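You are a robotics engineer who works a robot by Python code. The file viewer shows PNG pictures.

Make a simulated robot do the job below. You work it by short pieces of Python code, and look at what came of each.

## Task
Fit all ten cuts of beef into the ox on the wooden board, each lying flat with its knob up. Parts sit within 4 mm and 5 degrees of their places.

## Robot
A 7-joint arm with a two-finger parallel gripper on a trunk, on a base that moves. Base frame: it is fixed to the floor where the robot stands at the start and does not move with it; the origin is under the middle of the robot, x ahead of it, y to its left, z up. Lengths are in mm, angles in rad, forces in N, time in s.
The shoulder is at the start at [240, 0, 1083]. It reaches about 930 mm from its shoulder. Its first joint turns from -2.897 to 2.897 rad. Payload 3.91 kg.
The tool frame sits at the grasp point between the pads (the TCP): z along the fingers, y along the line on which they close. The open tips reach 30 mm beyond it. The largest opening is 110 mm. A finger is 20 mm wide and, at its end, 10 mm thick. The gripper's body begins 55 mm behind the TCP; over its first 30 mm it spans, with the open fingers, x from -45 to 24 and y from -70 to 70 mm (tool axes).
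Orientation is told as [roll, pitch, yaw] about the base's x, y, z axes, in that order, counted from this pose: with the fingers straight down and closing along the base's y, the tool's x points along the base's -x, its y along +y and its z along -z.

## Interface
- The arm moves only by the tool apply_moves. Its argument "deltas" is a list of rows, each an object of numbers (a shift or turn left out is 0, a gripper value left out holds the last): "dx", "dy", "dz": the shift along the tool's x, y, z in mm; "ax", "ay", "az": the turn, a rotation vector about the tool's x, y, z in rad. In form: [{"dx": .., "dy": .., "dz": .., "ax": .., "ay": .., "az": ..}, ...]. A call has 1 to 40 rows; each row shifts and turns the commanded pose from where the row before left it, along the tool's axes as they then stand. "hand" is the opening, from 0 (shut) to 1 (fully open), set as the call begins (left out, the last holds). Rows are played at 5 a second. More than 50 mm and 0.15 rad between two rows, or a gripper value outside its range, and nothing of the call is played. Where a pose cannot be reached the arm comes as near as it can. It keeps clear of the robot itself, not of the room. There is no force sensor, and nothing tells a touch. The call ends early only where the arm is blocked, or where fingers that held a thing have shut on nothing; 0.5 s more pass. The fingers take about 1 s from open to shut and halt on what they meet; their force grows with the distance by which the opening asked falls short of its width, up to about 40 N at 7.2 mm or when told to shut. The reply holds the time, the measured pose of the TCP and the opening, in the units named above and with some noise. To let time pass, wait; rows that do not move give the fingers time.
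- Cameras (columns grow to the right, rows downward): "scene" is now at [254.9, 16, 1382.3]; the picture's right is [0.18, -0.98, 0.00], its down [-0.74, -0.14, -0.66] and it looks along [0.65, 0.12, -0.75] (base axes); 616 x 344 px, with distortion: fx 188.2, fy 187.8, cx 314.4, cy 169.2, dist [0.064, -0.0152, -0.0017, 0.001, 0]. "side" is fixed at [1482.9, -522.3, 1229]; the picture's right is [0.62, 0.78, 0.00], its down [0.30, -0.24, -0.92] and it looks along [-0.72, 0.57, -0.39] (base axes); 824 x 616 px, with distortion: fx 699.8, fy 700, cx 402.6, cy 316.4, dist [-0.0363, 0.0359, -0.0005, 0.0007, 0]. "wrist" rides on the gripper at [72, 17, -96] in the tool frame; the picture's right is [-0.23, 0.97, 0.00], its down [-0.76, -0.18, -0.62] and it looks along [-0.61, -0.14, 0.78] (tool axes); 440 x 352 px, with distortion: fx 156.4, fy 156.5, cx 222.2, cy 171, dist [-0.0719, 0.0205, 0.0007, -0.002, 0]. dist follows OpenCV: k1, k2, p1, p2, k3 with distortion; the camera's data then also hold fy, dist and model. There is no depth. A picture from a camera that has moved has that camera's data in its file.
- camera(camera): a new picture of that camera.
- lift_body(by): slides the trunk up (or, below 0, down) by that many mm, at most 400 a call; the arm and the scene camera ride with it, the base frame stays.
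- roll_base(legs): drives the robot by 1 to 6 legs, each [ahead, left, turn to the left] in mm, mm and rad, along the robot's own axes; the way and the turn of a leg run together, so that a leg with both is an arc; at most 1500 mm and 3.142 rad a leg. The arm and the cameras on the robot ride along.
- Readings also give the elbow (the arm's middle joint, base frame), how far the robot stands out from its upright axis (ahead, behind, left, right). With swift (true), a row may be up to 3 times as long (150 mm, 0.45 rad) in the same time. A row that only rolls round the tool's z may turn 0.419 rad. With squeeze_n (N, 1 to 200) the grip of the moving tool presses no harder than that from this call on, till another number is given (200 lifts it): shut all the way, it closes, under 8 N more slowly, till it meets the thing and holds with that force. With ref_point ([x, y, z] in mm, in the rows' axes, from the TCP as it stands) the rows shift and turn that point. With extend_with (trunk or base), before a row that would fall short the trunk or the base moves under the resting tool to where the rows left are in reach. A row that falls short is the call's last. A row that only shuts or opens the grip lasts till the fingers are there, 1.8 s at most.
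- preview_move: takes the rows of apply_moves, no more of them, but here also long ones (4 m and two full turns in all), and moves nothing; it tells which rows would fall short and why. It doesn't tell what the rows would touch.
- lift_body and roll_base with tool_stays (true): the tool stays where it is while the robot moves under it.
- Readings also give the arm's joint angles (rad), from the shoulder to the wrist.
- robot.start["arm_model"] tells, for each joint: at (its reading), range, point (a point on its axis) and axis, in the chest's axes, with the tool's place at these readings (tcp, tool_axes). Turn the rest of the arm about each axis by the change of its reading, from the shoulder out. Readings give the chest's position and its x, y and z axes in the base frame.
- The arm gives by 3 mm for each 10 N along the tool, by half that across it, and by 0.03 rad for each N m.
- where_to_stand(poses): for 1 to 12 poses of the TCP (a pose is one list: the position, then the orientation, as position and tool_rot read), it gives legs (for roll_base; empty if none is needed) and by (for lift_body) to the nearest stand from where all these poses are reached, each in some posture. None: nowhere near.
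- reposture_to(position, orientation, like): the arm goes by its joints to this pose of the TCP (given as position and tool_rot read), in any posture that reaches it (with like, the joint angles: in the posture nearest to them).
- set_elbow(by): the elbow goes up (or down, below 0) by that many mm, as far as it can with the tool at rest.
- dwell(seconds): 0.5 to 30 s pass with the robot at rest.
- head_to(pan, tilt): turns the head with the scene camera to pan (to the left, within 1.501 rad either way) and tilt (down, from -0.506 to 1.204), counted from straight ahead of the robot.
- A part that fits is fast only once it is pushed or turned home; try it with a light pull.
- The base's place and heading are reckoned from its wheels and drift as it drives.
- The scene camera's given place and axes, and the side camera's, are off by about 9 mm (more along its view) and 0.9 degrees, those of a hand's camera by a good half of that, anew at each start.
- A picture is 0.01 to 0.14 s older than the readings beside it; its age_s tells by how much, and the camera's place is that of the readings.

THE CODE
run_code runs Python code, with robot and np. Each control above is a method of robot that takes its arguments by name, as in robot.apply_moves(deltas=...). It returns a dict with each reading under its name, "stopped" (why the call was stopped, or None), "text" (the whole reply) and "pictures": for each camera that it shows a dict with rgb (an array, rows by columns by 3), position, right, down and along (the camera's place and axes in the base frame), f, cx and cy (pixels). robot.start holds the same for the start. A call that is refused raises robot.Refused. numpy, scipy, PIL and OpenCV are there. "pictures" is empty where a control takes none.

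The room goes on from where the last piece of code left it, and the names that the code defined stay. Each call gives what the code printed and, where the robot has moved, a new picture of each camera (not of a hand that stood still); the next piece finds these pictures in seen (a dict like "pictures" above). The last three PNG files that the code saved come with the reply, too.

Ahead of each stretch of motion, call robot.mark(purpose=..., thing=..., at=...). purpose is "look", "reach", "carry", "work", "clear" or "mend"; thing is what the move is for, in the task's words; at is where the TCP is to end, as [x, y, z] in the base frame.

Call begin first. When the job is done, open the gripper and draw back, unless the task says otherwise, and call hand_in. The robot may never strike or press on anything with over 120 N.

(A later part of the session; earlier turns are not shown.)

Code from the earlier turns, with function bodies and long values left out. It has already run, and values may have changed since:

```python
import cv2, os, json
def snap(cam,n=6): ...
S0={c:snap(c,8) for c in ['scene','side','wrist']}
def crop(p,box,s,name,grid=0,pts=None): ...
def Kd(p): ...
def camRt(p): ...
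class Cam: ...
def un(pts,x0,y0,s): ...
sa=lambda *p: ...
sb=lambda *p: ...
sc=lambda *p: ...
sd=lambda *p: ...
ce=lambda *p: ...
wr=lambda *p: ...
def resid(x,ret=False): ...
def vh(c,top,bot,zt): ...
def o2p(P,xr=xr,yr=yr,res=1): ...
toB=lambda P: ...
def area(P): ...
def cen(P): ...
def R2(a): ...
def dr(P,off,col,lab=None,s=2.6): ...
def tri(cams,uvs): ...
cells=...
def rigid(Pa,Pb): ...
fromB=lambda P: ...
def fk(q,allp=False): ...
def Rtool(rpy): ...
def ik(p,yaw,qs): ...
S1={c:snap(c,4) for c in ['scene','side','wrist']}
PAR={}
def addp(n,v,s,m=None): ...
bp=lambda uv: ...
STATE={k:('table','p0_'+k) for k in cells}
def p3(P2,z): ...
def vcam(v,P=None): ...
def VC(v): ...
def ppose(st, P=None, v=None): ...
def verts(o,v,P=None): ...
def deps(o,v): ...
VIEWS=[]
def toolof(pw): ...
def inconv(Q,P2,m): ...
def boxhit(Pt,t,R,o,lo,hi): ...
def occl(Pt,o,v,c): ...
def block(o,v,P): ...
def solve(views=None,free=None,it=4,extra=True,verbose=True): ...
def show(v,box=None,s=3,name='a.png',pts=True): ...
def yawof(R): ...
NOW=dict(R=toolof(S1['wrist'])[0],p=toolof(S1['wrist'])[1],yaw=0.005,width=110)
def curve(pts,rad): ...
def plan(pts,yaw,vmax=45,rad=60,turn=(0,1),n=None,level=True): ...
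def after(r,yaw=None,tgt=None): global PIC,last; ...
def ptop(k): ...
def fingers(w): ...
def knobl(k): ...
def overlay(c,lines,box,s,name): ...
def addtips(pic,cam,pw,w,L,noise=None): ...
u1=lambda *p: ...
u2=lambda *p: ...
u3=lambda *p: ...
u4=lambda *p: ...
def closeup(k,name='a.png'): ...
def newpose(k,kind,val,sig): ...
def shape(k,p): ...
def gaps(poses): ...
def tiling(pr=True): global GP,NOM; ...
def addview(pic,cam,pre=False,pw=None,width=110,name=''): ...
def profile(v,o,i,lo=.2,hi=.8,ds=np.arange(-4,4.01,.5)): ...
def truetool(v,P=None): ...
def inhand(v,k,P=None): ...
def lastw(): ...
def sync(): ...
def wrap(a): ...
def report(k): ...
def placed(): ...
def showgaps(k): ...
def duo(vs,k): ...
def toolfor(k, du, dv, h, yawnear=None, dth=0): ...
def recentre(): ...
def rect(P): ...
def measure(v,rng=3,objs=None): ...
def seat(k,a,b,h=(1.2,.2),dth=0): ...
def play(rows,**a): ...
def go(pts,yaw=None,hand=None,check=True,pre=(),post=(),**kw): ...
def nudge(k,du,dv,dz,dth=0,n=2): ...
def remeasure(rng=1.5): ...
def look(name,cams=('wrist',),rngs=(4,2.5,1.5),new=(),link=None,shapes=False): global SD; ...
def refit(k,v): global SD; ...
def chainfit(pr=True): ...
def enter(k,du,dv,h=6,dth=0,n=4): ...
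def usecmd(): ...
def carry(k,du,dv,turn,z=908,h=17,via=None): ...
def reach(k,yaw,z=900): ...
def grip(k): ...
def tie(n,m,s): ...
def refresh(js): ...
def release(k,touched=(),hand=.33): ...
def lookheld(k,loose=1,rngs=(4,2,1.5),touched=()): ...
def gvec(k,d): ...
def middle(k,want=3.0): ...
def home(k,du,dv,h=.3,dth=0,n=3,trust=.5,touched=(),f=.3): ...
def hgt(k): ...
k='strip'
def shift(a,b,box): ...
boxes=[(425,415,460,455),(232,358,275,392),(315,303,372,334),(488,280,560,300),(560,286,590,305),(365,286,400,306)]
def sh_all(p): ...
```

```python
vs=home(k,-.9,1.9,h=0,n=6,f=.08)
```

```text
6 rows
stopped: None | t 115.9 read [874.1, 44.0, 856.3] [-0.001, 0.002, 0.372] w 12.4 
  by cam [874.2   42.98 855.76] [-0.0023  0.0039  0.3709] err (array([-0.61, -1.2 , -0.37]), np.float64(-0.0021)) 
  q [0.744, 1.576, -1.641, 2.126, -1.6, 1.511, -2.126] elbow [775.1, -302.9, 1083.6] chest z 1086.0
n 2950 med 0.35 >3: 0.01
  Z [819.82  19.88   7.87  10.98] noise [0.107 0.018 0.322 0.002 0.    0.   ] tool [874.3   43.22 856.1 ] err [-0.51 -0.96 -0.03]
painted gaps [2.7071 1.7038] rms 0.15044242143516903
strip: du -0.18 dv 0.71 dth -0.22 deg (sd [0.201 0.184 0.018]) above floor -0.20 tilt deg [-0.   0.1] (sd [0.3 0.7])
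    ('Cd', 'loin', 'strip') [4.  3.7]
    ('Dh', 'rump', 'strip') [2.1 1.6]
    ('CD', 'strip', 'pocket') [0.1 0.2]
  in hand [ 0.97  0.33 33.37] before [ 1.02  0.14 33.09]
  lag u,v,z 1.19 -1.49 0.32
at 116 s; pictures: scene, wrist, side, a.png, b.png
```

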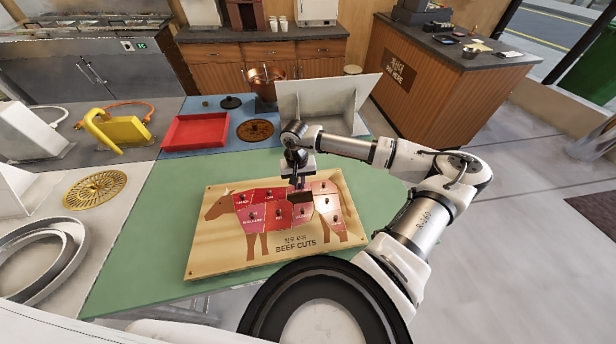

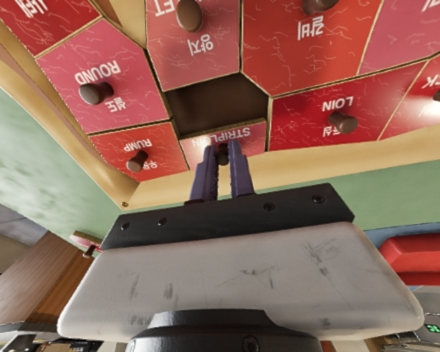

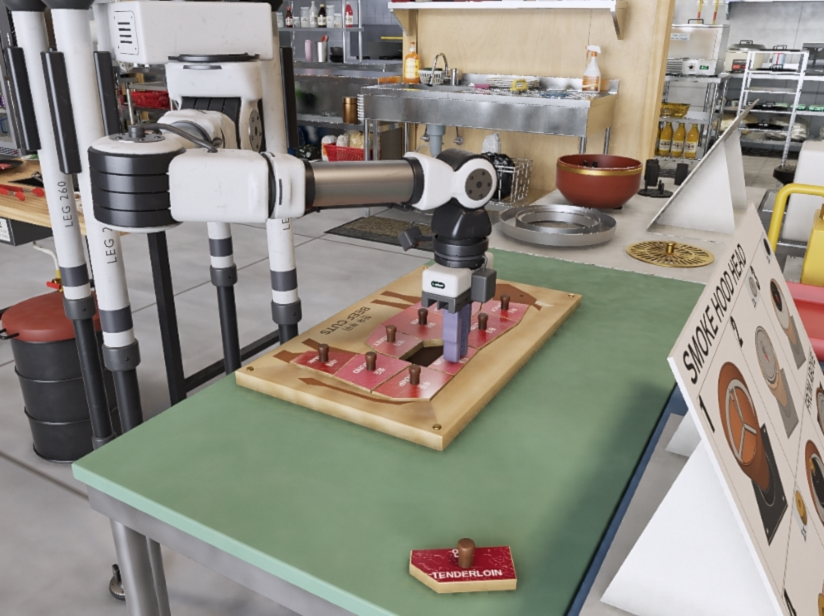

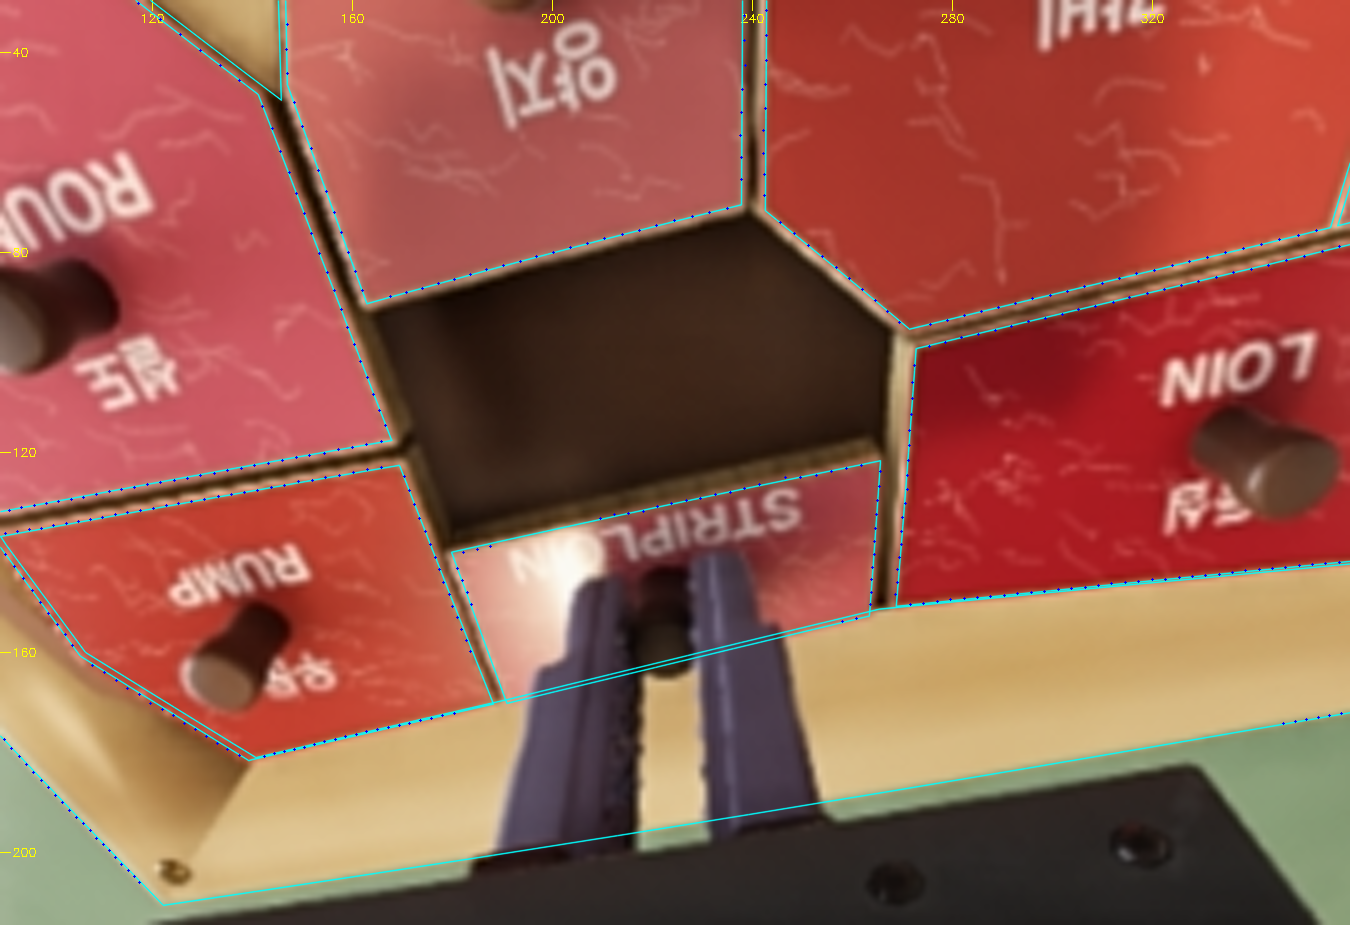

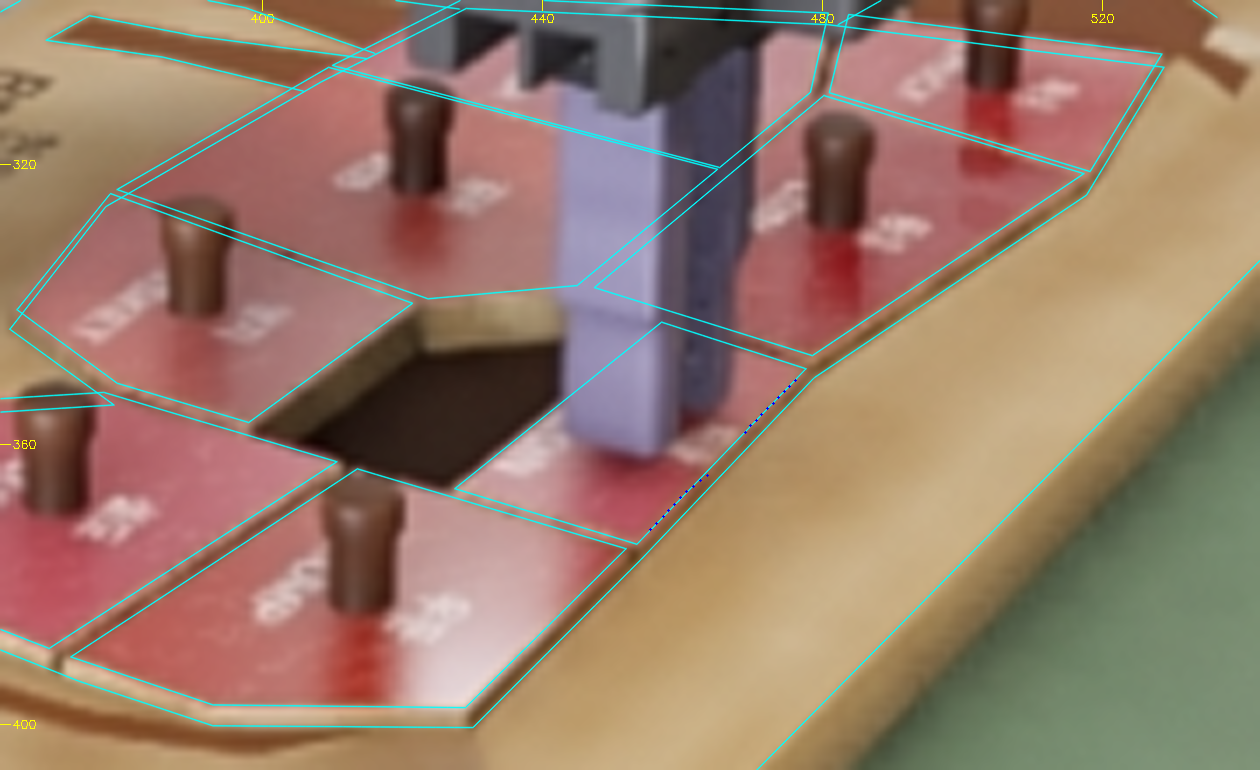

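```python
vs=release(k)
k='tender'; vs=reach(k,-34); m=middle(k)
```

```text
stopped: None | t 116.7 read [874.9, 45.2, 855.9] [0.002, 0.002, 0.371] w 36.6 
  by cam [875.07  43.1  856.04] [-0.0014  0.0039  0.3701] err None 
  q [0.742, 1.576, -1.639, 2.122, -1.599, 1.511, -2.126] elbow [774.2, -303.4, 1082.6] chest z 1086.0
n 3016 med 0.35 >3: 0.01
  Z [819.83  19.89   7.87  10.98] noise [ 0.114  0.009  0.33   0.001  0.    -0.   ] tool [875.13  43.22 856.35] err None
painted gaps [2.7101 1.7028] rms 0.15610008872258932
strip: du -0.09 dv 0.85 dth -0.14 deg (sd [0.158 0.192 0.017])
    ('Cd', 'loin', 'strip') [4.1 3.8]
    ('Dh', 'rump', 'strip') [2.1 1.6]
    ('CD', 'strip', 'pocket') [ 0. -0.]
15 rows
stopped: None | t 120.1 read [1152.3, -199.1, 844.4] [-0.004, 0.002, -0.587] w 36.6 
  by cam [1151.19 -198.82  843.02] [-0.0026  0.0031 -0.5891] err (array([-2.88, -2.59, -1.21]), np.float64(0.0044)) 
  q [0.623, 1.538, -1.625, 0.904, -1.564, 1.511, -2.267] elbow [795.8, -264.5, 1069.5] chest z 1086.1
n 3030 med 0.35 >3: 0.01
  Z [819.84  19.89   7.87  10.98] noise [ 0.721 -0.205  0.206 -0.    -0.002 -0.   ] tool [1152.09 -199.08  843.35] err [-1.98 -2.85 -0.88]
n 3026 med 0.35 >3: 0.01
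painted gaps [2.7094 1.704 ] rms 0.15450578682340402
round: du 0.24 dv -2.08 dth 0.09 deg (sd [0.121 0.121 0.016])
rib: du -2.09 dv -0.82 dth 0.29 deg (sd [0.116 0.119 0.015])
shank: du -0.77 dv -1.42 dth 0.08 deg (sd [0.138 0.138 0.015])
loin: du -2.87 dv -0.30 dth 0.24 deg (sd [0.12  0.137 0.016])
brisket: du -1.71 dv -1.42 dth -0.42 deg (sd [0.119 0.114 0.016])
shoulder: du -0.68 dv -0.97 dth 0.07 deg (sd [0.131 0.145 0.016])
rump: du 0.43 dv -0.03 dth 0.02 deg (sd [0.121 0.121 0.016])
neck: du -1.89 dv 0.60 dth -0.03 deg (sd [0.159 0.176 0.017])
strip: du -0.08 dv 0.84 dth -0.18 deg (sd [0.158 0.191 0.017])
knob in tool [-0.008   3.5359 32.4141]
middle [-1.01 -0.21 -0.31] [2.6 2.5 3.2 2.2 3.3 3.  2.2 2.3 2.9 2.9 2.5 2.3]
at 120 s; pictures: scene, wrist, side, a.png, b.png
```

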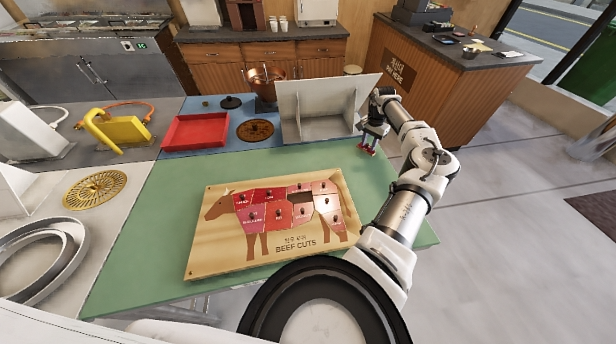

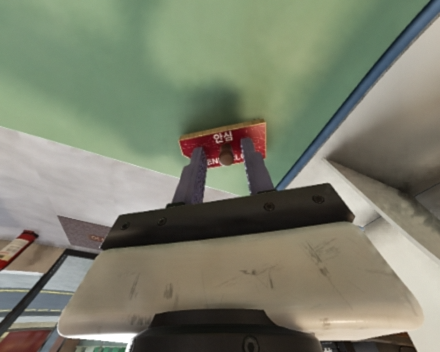

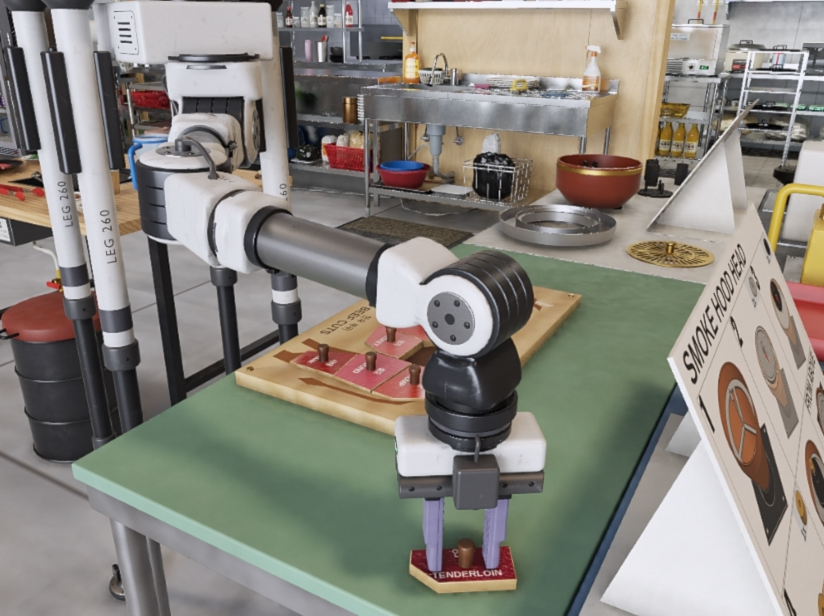

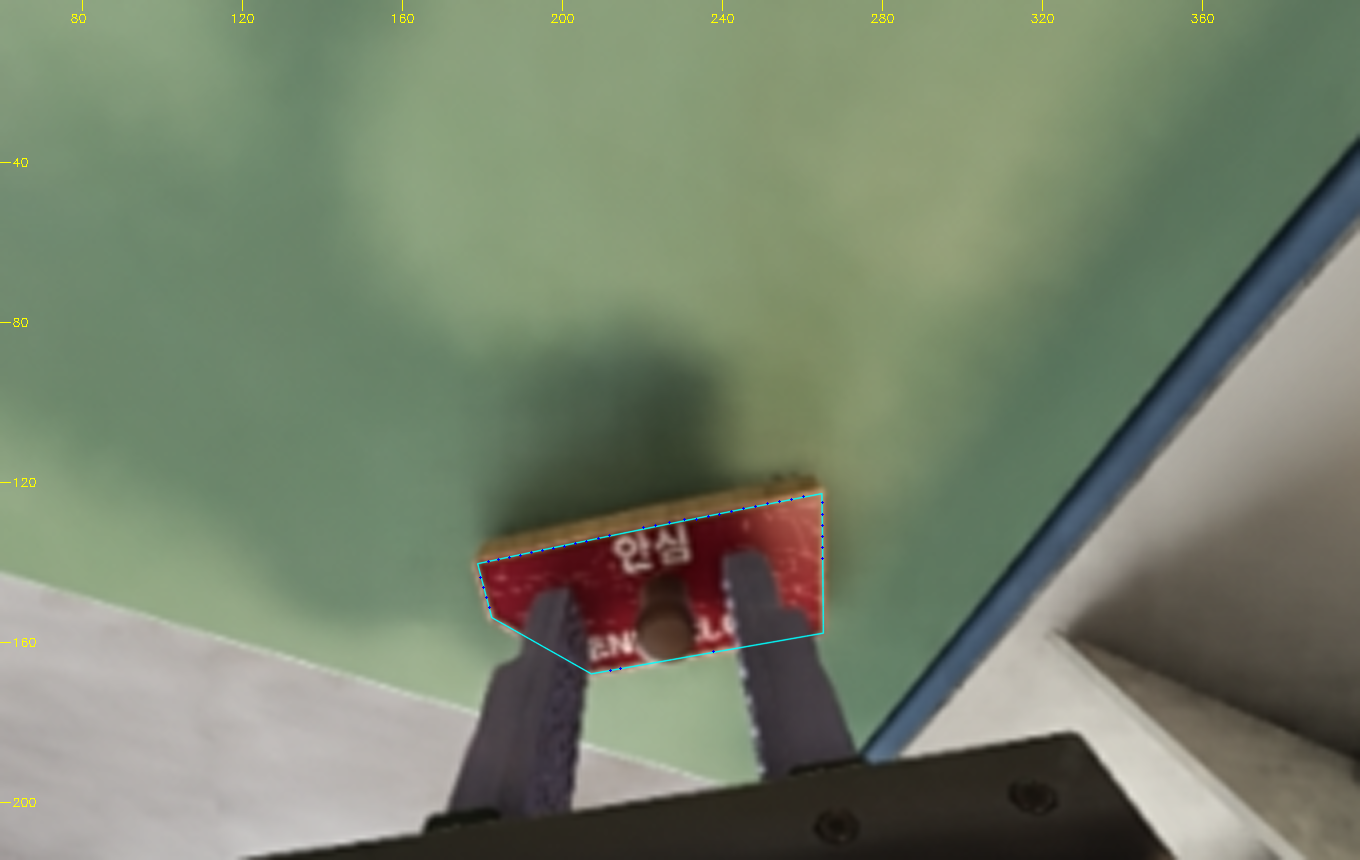

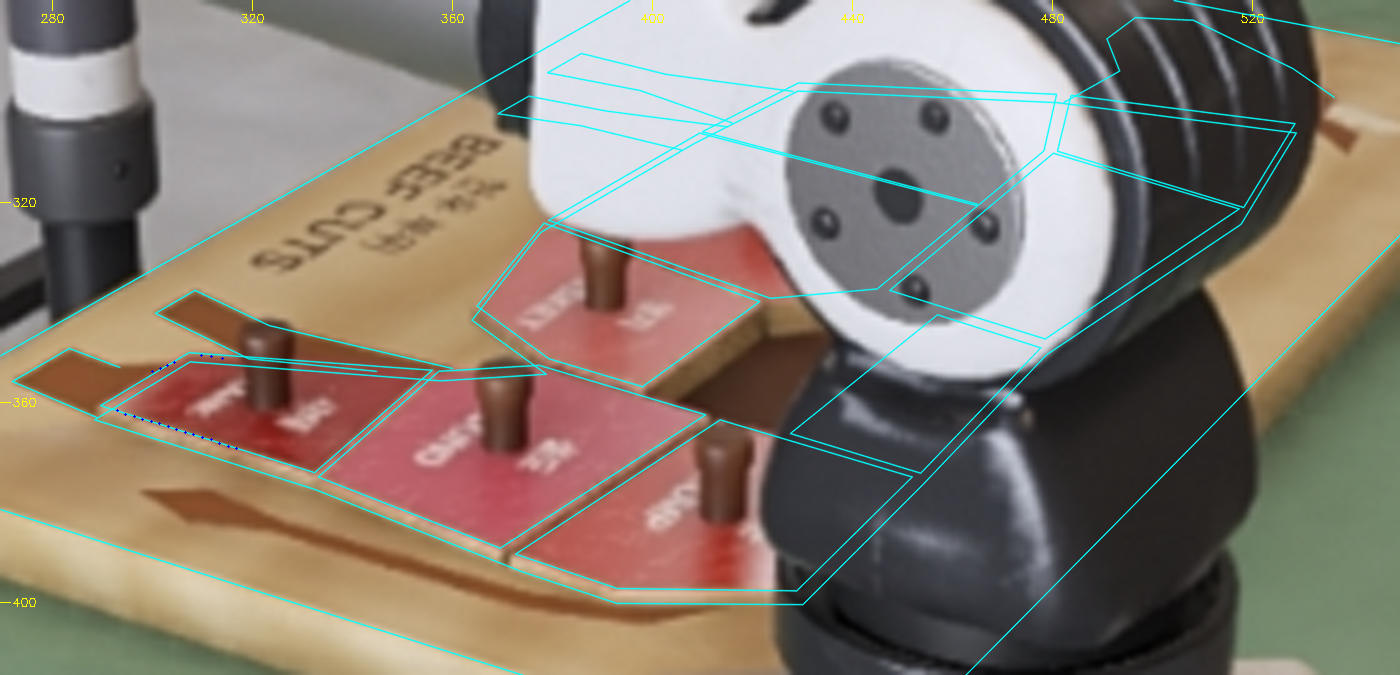

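```python
vs=grip(k)
vs=carry(k,m[0],m[1],-123,z=918,h=15)
```

```text
stopped: None | t 120.8 read [1154.5, -195.9, 844.6] [-0.005, 0.002, -0.596] w 12.9 
  by cam [1153.55 -194.83  843.84] [-0.0023  0.0014 -0.5981] err None 
  q [0.611, 1.538, -1.625, 0.89, -1.562, 1.511, -2.26] elbow [798.8, -263.1, 1074.5] chest z 1086.1
n 3042 med 0.35 >3: 0.01
  Z [819.84  19.89   7.86  10.98] noise [ 0.448 -0.977 -0.315 -0.001 -0.001 -0.001] tool [1154.05 -195.99  843.65] err None
knob in tool [ 0.1155  0.4133 32.7178]
painted gaps [2.7076 1.7009] rms 0.15128050936762324
[834.7609  30.8429 870.667 ] -158.46259464056376
25 rows
stopped: None | t 126.3 read [832.1, 31.0, 871.7] [0.0, 0.002, -2.763] w 12.4 
  by cam [834.83  30.14 871.18] [ 0.0007  0.0001 -2.7655] err (array([ 0.06, -0.71,  0.51]), np.float64(0.0002)) 
  q [0.81, 1.702, -1.656, 2.271, -1.527, 1.421, 1.079] elbow [755.3, -319.3, 1128.5] chest z 1085.9
n 3106 med 0.36 >3: 0.01
  Z [819.82  19.87   7.85  10.98] noise [ 0.414  0.753  0.355  0.001 -0.     0.002] tool [835.28  30.87 871.51] err [0.52 0.03 0.84]
painted gaps [2.717  1.7007] rms 0.15025558996126387
tender: du -0.90 dv 0.26 dth 0.21 deg (sd [0.194 0.21  0.017]) above floor 15.94 tilt deg [-0.1 -0.2] (sd [0.3 0.4])
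    ('fg', 'round', 'tender') [2.4 2.4]
    ('ce', 'rib', 'tender') [3.2 2.6]
    ('cd', 'loin', 'tender') [3.2 3.1]
    ('dh', 'tender', 'strip') [2.  1.4]
    ('gh', 'tender', 'rump') [2.9 2.8]
    ('ef', 'tender', 'brisket') [3.2 2.5]
  in hand [ 0.02  0.39 32.63] before [ 0.11  0.38 32.68]
  lag u,v,z 0.14 0.49 0.83
at 126 s; pictures: scene, wrist, side, a.png, b.png
```

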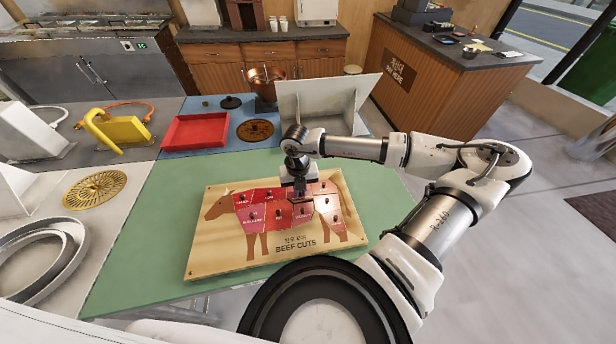

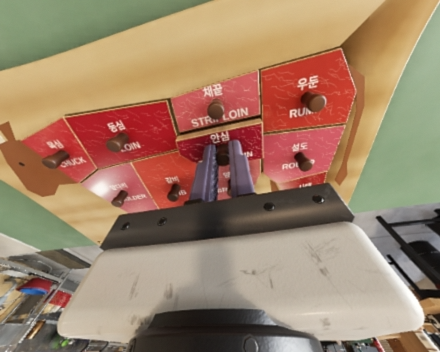

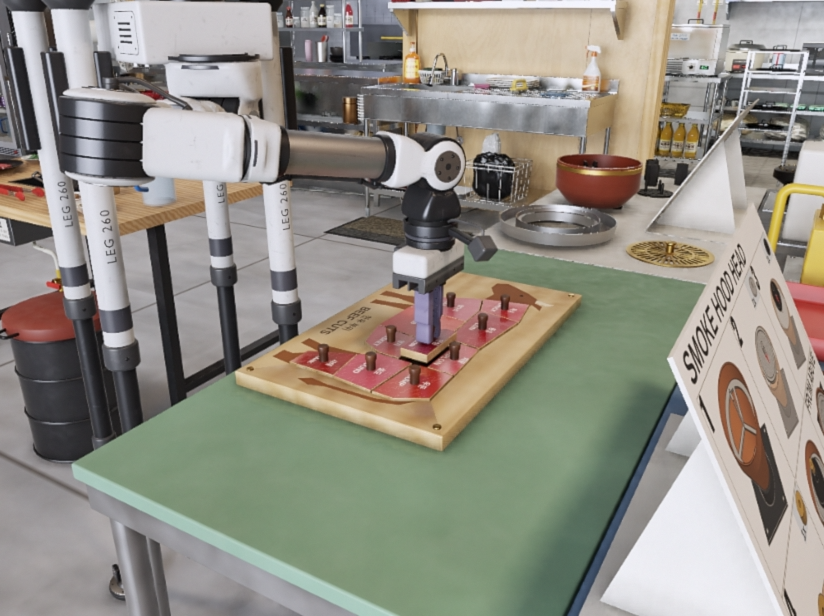

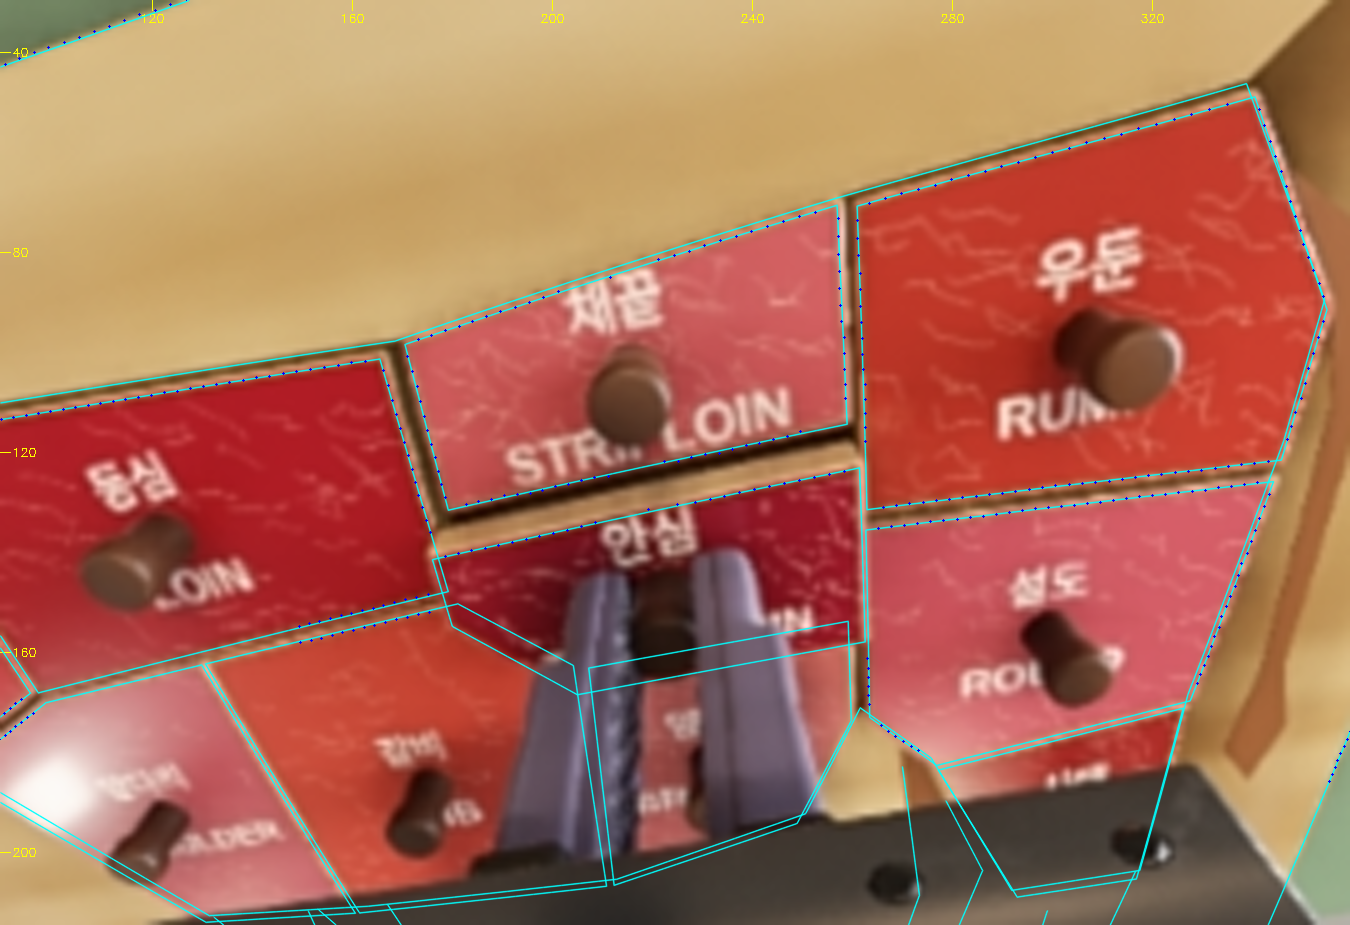

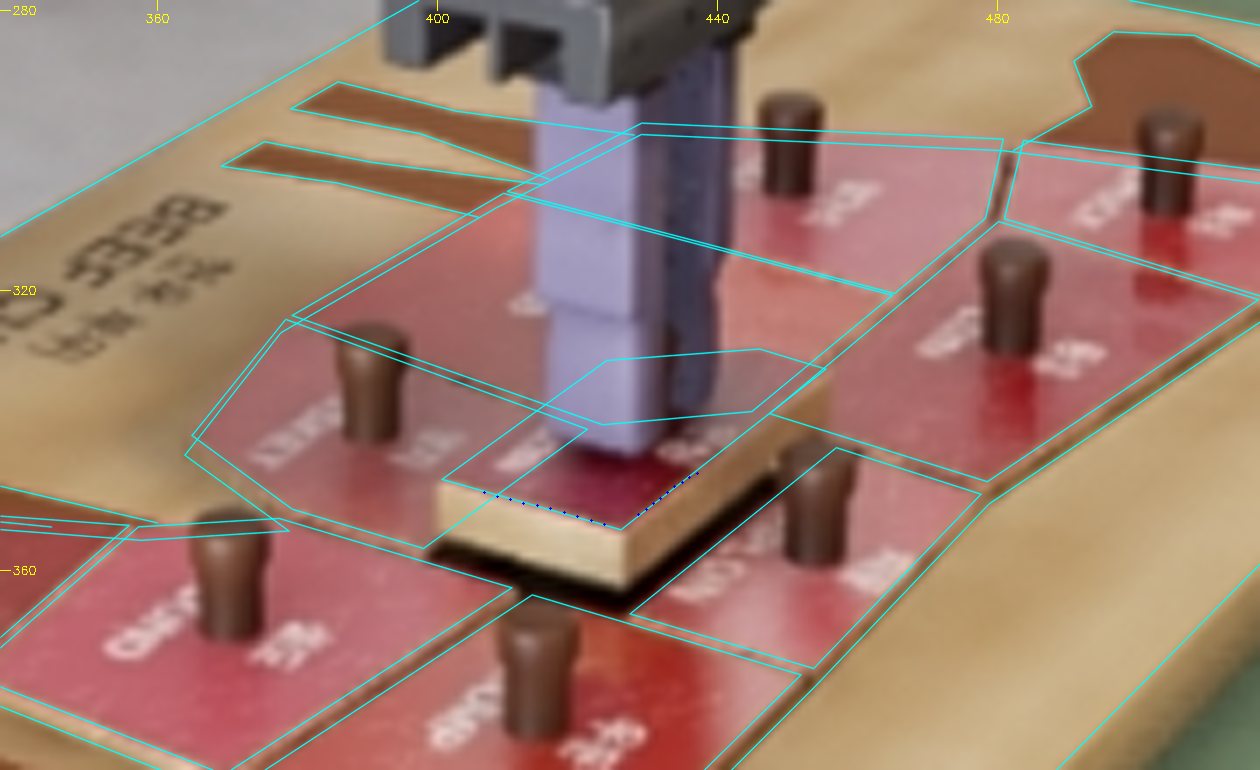

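```python
vs=home(k,-.9,-.5,h=0,n=5,f=.9,dth=0)
```

```text
5 rows
stopped: None | t 127.6 read [832.7, 29.3, 855.1] [-0.002, 0.005, -2.77] w 12.4 
  by cam [833.85  29.98 855.42] [-0.0011  0.0028 -2.7708] err (array([-0.98, -0.64, -0.57]), np.float64(-0.0034)) 
  q [0.806, 1.682, -1.696, 2.271, -1.567, 1.401, 1.091] elbow [757.6, -317.8, 1120.7] chest z 1086.0
n 3176 med 0.36 >3: 0.01
  Z [819.82  19.86   7.85  10.98] noise [0.694 0.933 0.101 0.    0.    0.001] tool [834.53  30.82 855.54] err [-0.29  0.2  -0.45]
painted gaps [2.7198 1.6996] rms 0.15227168218932047
tender: du -1.53 dv -0.49 dth -0.26 deg (sd [0.216 0.165 0.018]) above floor -0.60 tilt deg [ 0.2 -0.7] (sd [0.5 0.8])
    ('fg', 'round', 'tender') [3.1 3.1]
    ('ce', 'rib', 'tender') [2.6 1.7]
    ('cd', 'loin', 'tender') [2.8 2.6]
    ('dh', 'tender', 'strip') [2.5 2.4]
    ('gh', 'tender', 'rump') [3.3 3.4]
    ('ef', 'tender', 'brisket') [2.2 2. ]
  in hand [-0.09  0.04 33.19] before [-0.01  0.27 32.78]
  lag u,v,z -0.17 0.31 0.37
at 128 s; pictures: scene, wrist, side, a.png, b.png
```

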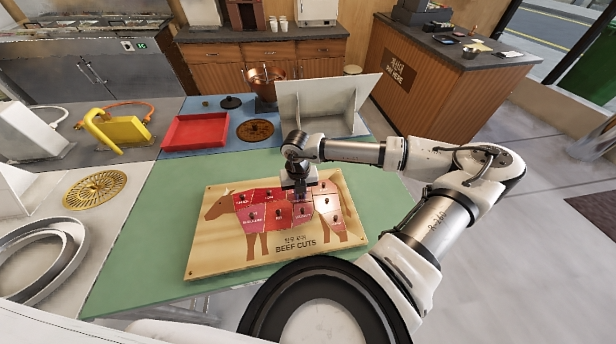

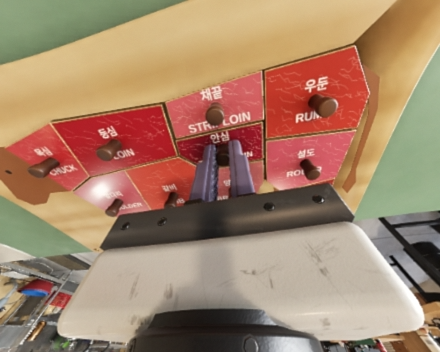

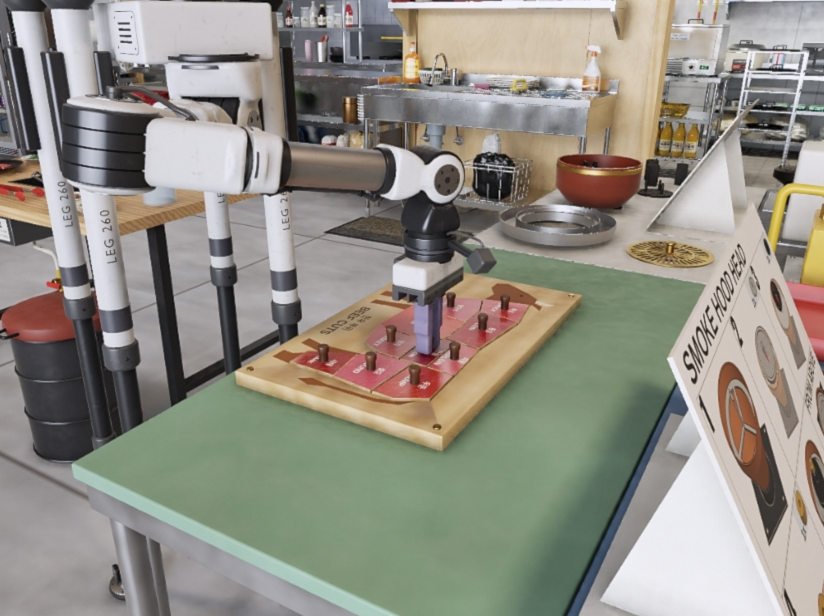

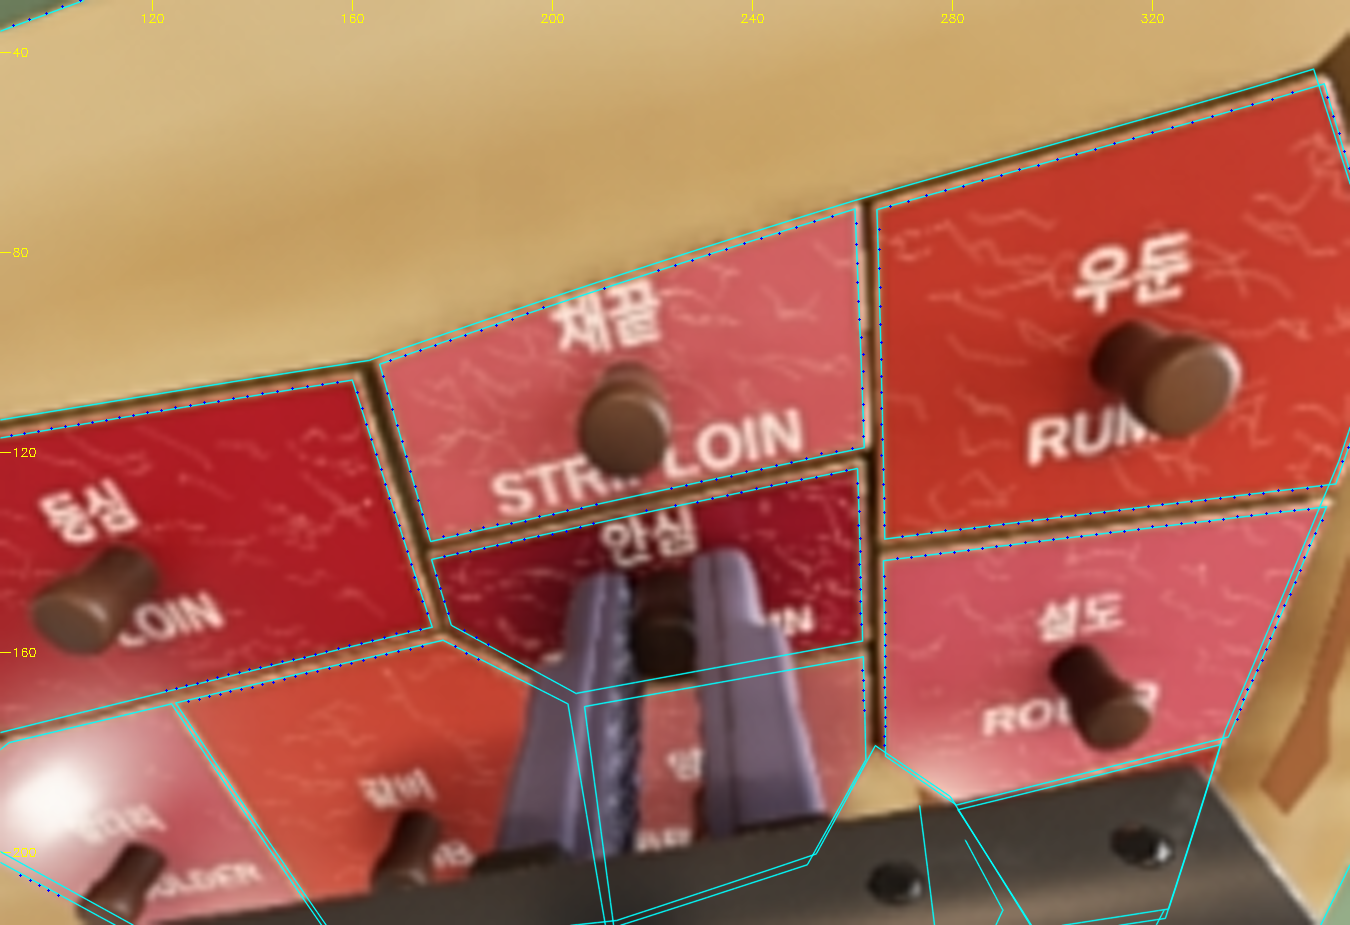

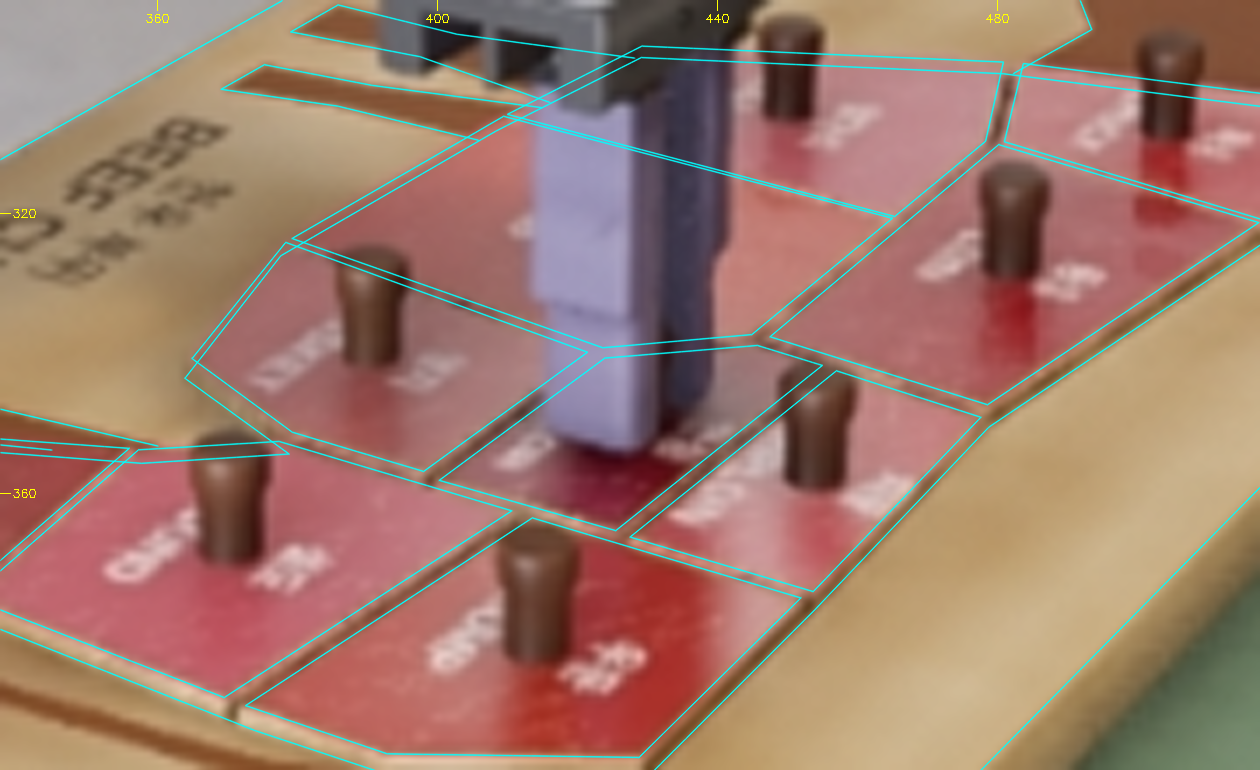

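```python
vs=release(k,hand=.4)
T=NOW['p']+[-10,-5,170]
robot.mark(purpose='clear',thing='ox on the wooden board',at=list(T))
go([NOW['p']+[0,0,60],T],vmax=35,rad=25)
new=[]
for j in cells:
    p=PAR[STATE[j][1]]; Z=PAR['Z']; new.append(newpose(j,'free',[*p[:3],Z[0]-Z[2]+Z[3],0,0],[4,4,.08,4,.04,.04]))
vs=look('final',('wrist','side'),(2,1.5),new); tiling(False)
for j in cells: report(j)
crop(PIC['wrist'],(90,40,330,200),6,'a.png'); crop(PIC['side'],(270,280,550,415),6,'b.png'); crop(PIC['scene'],(180,155,380,285),7,'c.png');
```

```text
stopped: None | t 128.3 read [833.5, 30.5, 854.1] [-0.002, 0.003, -2.77] w 43.6 
  by cam [834.4   32.38 855.49] [-0.0006  0.0031 -2.7698] err None 
  q [0.805, 1.682, -1.698, 2.271, -1.569, 1.4, 1.093] elbow [757.6, -317.8, 1120.7] chest z 1085.9
n 3244 med 0.36 >3: 0.01
  Z [819.84  19.85   7.84  10.98] noise [ 0.159 -1.41  -1.026 -0.     0.001 -0.001] tool [834.48  31.02 854.52] err None
painted gaps [2.7259 1.6979] rms 0.15045709831272114
tender: du -1.66 dv -0.32 dth -0.14 deg (sd [0.147 0.162 0.017])
    ('fg', 'round', 'tender') [3.2 3.2]
    ('ce', 'rib', 'tender') [2.6 1.7]
    ('cd', 'loin', 'tender') [2.7 2.5]
    ('dh', 'tender', 'strip') [2.4 2.3]
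    ('gh', 'tender', 'rump') [3.6 3.6]
    ('ef', 'tender', 'brisket') [2.5 2.2]
7 rows
stopped: None | t 130.1 read [822.4, 24.4, 1026.4] [-0.001, 0.0, -2.771] w 43.6 
  by cam [ 823.44   26.65 1026.32] [-0.0019 -0.0026 -2.7706] err (array([-1.04,  0.62,  1.8 ]), np.float64(0.0004)) 
  q [0.867, 1.868, -1.274, 2.215, -1.154, 1.62, 1.035] elbow [730.5, -324.1, 1198.7] chest z 1085.6
n 3348 med 0.35 >3: 0.01
  Z [819.89  19.85   7.85  10.98] noise [ 0.025 -0.24   0.108 -0.001 -0.001 -0.   ] tool [ 823.57   26.32 1026.36] err [-0.91  0.3   1.84]
painted gaps [2.7277 1.6983] rms 0.15066322107727745
round: du -0.17 dv -2.85 dth 0.01 deg (sd [0.465 0.407 0.018]) above floor -0.17 tilt deg [ 0.2 -0.2] (sd [0.6 0.6])
rib: du -2.07 dv -0.69 dth 0.47 deg (sd [2.246 3.834 0.044]) above floor 0.02 tilt deg [-0.  0.] (sd [1.8 2.1])
shank: du -1.78 dv -3.40 dth -0.66 deg (sd [1.167 0.484 0.026]) above floor -0.57 tilt deg [ 0.5 -0.8] (sd [0.3 0.8])
loin: du -3.95 dv -0.38 dth 0.23 deg (sd [0.413 0.573 0.018]) above floor -0.27 tilt deg [-0.1  0. ] (sd [0.9 2.1])
tender: du -3.27 dv -0.24 dth -0.64 deg (sd [3.807 1.378 0.046]) above floor -0.17 tilt deg [0. 0.] (sd [2.3 2.3])
brisket: du -1.91 dv -1.55 dth -0.22 deg (sd [1.293 0.766 0.025]) above floor -0.51 tilt deg [0.3 0.2] (sd [2.  1.4])
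shoulder: du -0.45 dv -1.44 dth 1.57 deg (sd [0.93  0.884 0.031]) above floor -0.19 tilt deg [-0.3  0.8] (sd [1.  0.9])
rump: du -0.17 dv -0.25 dth -0.19 deg (sd [0.322 0.304 0.018]) above floor -0.35 tilt deg [ 0.2 -0.5] (sd [0.5 0.3])
neck: du -2.89 dv 0.15 dth -0.21 deg (sd [0.765 0.883 0.02 ]) above floor -0.97 tilt deg [-0.3 -0.1] (sd [1.6 1. ])
strip: du -0.24 dv 0.48 dth -0.18 deg (sd [0.486 0.541 0.02 ]) above floor -0.74 tilt deg [-0.3 -0.1] (sd [1.4 2.1])
at 130 s; pictures: scene, wrist, side, a.png, b.png, c.png
```

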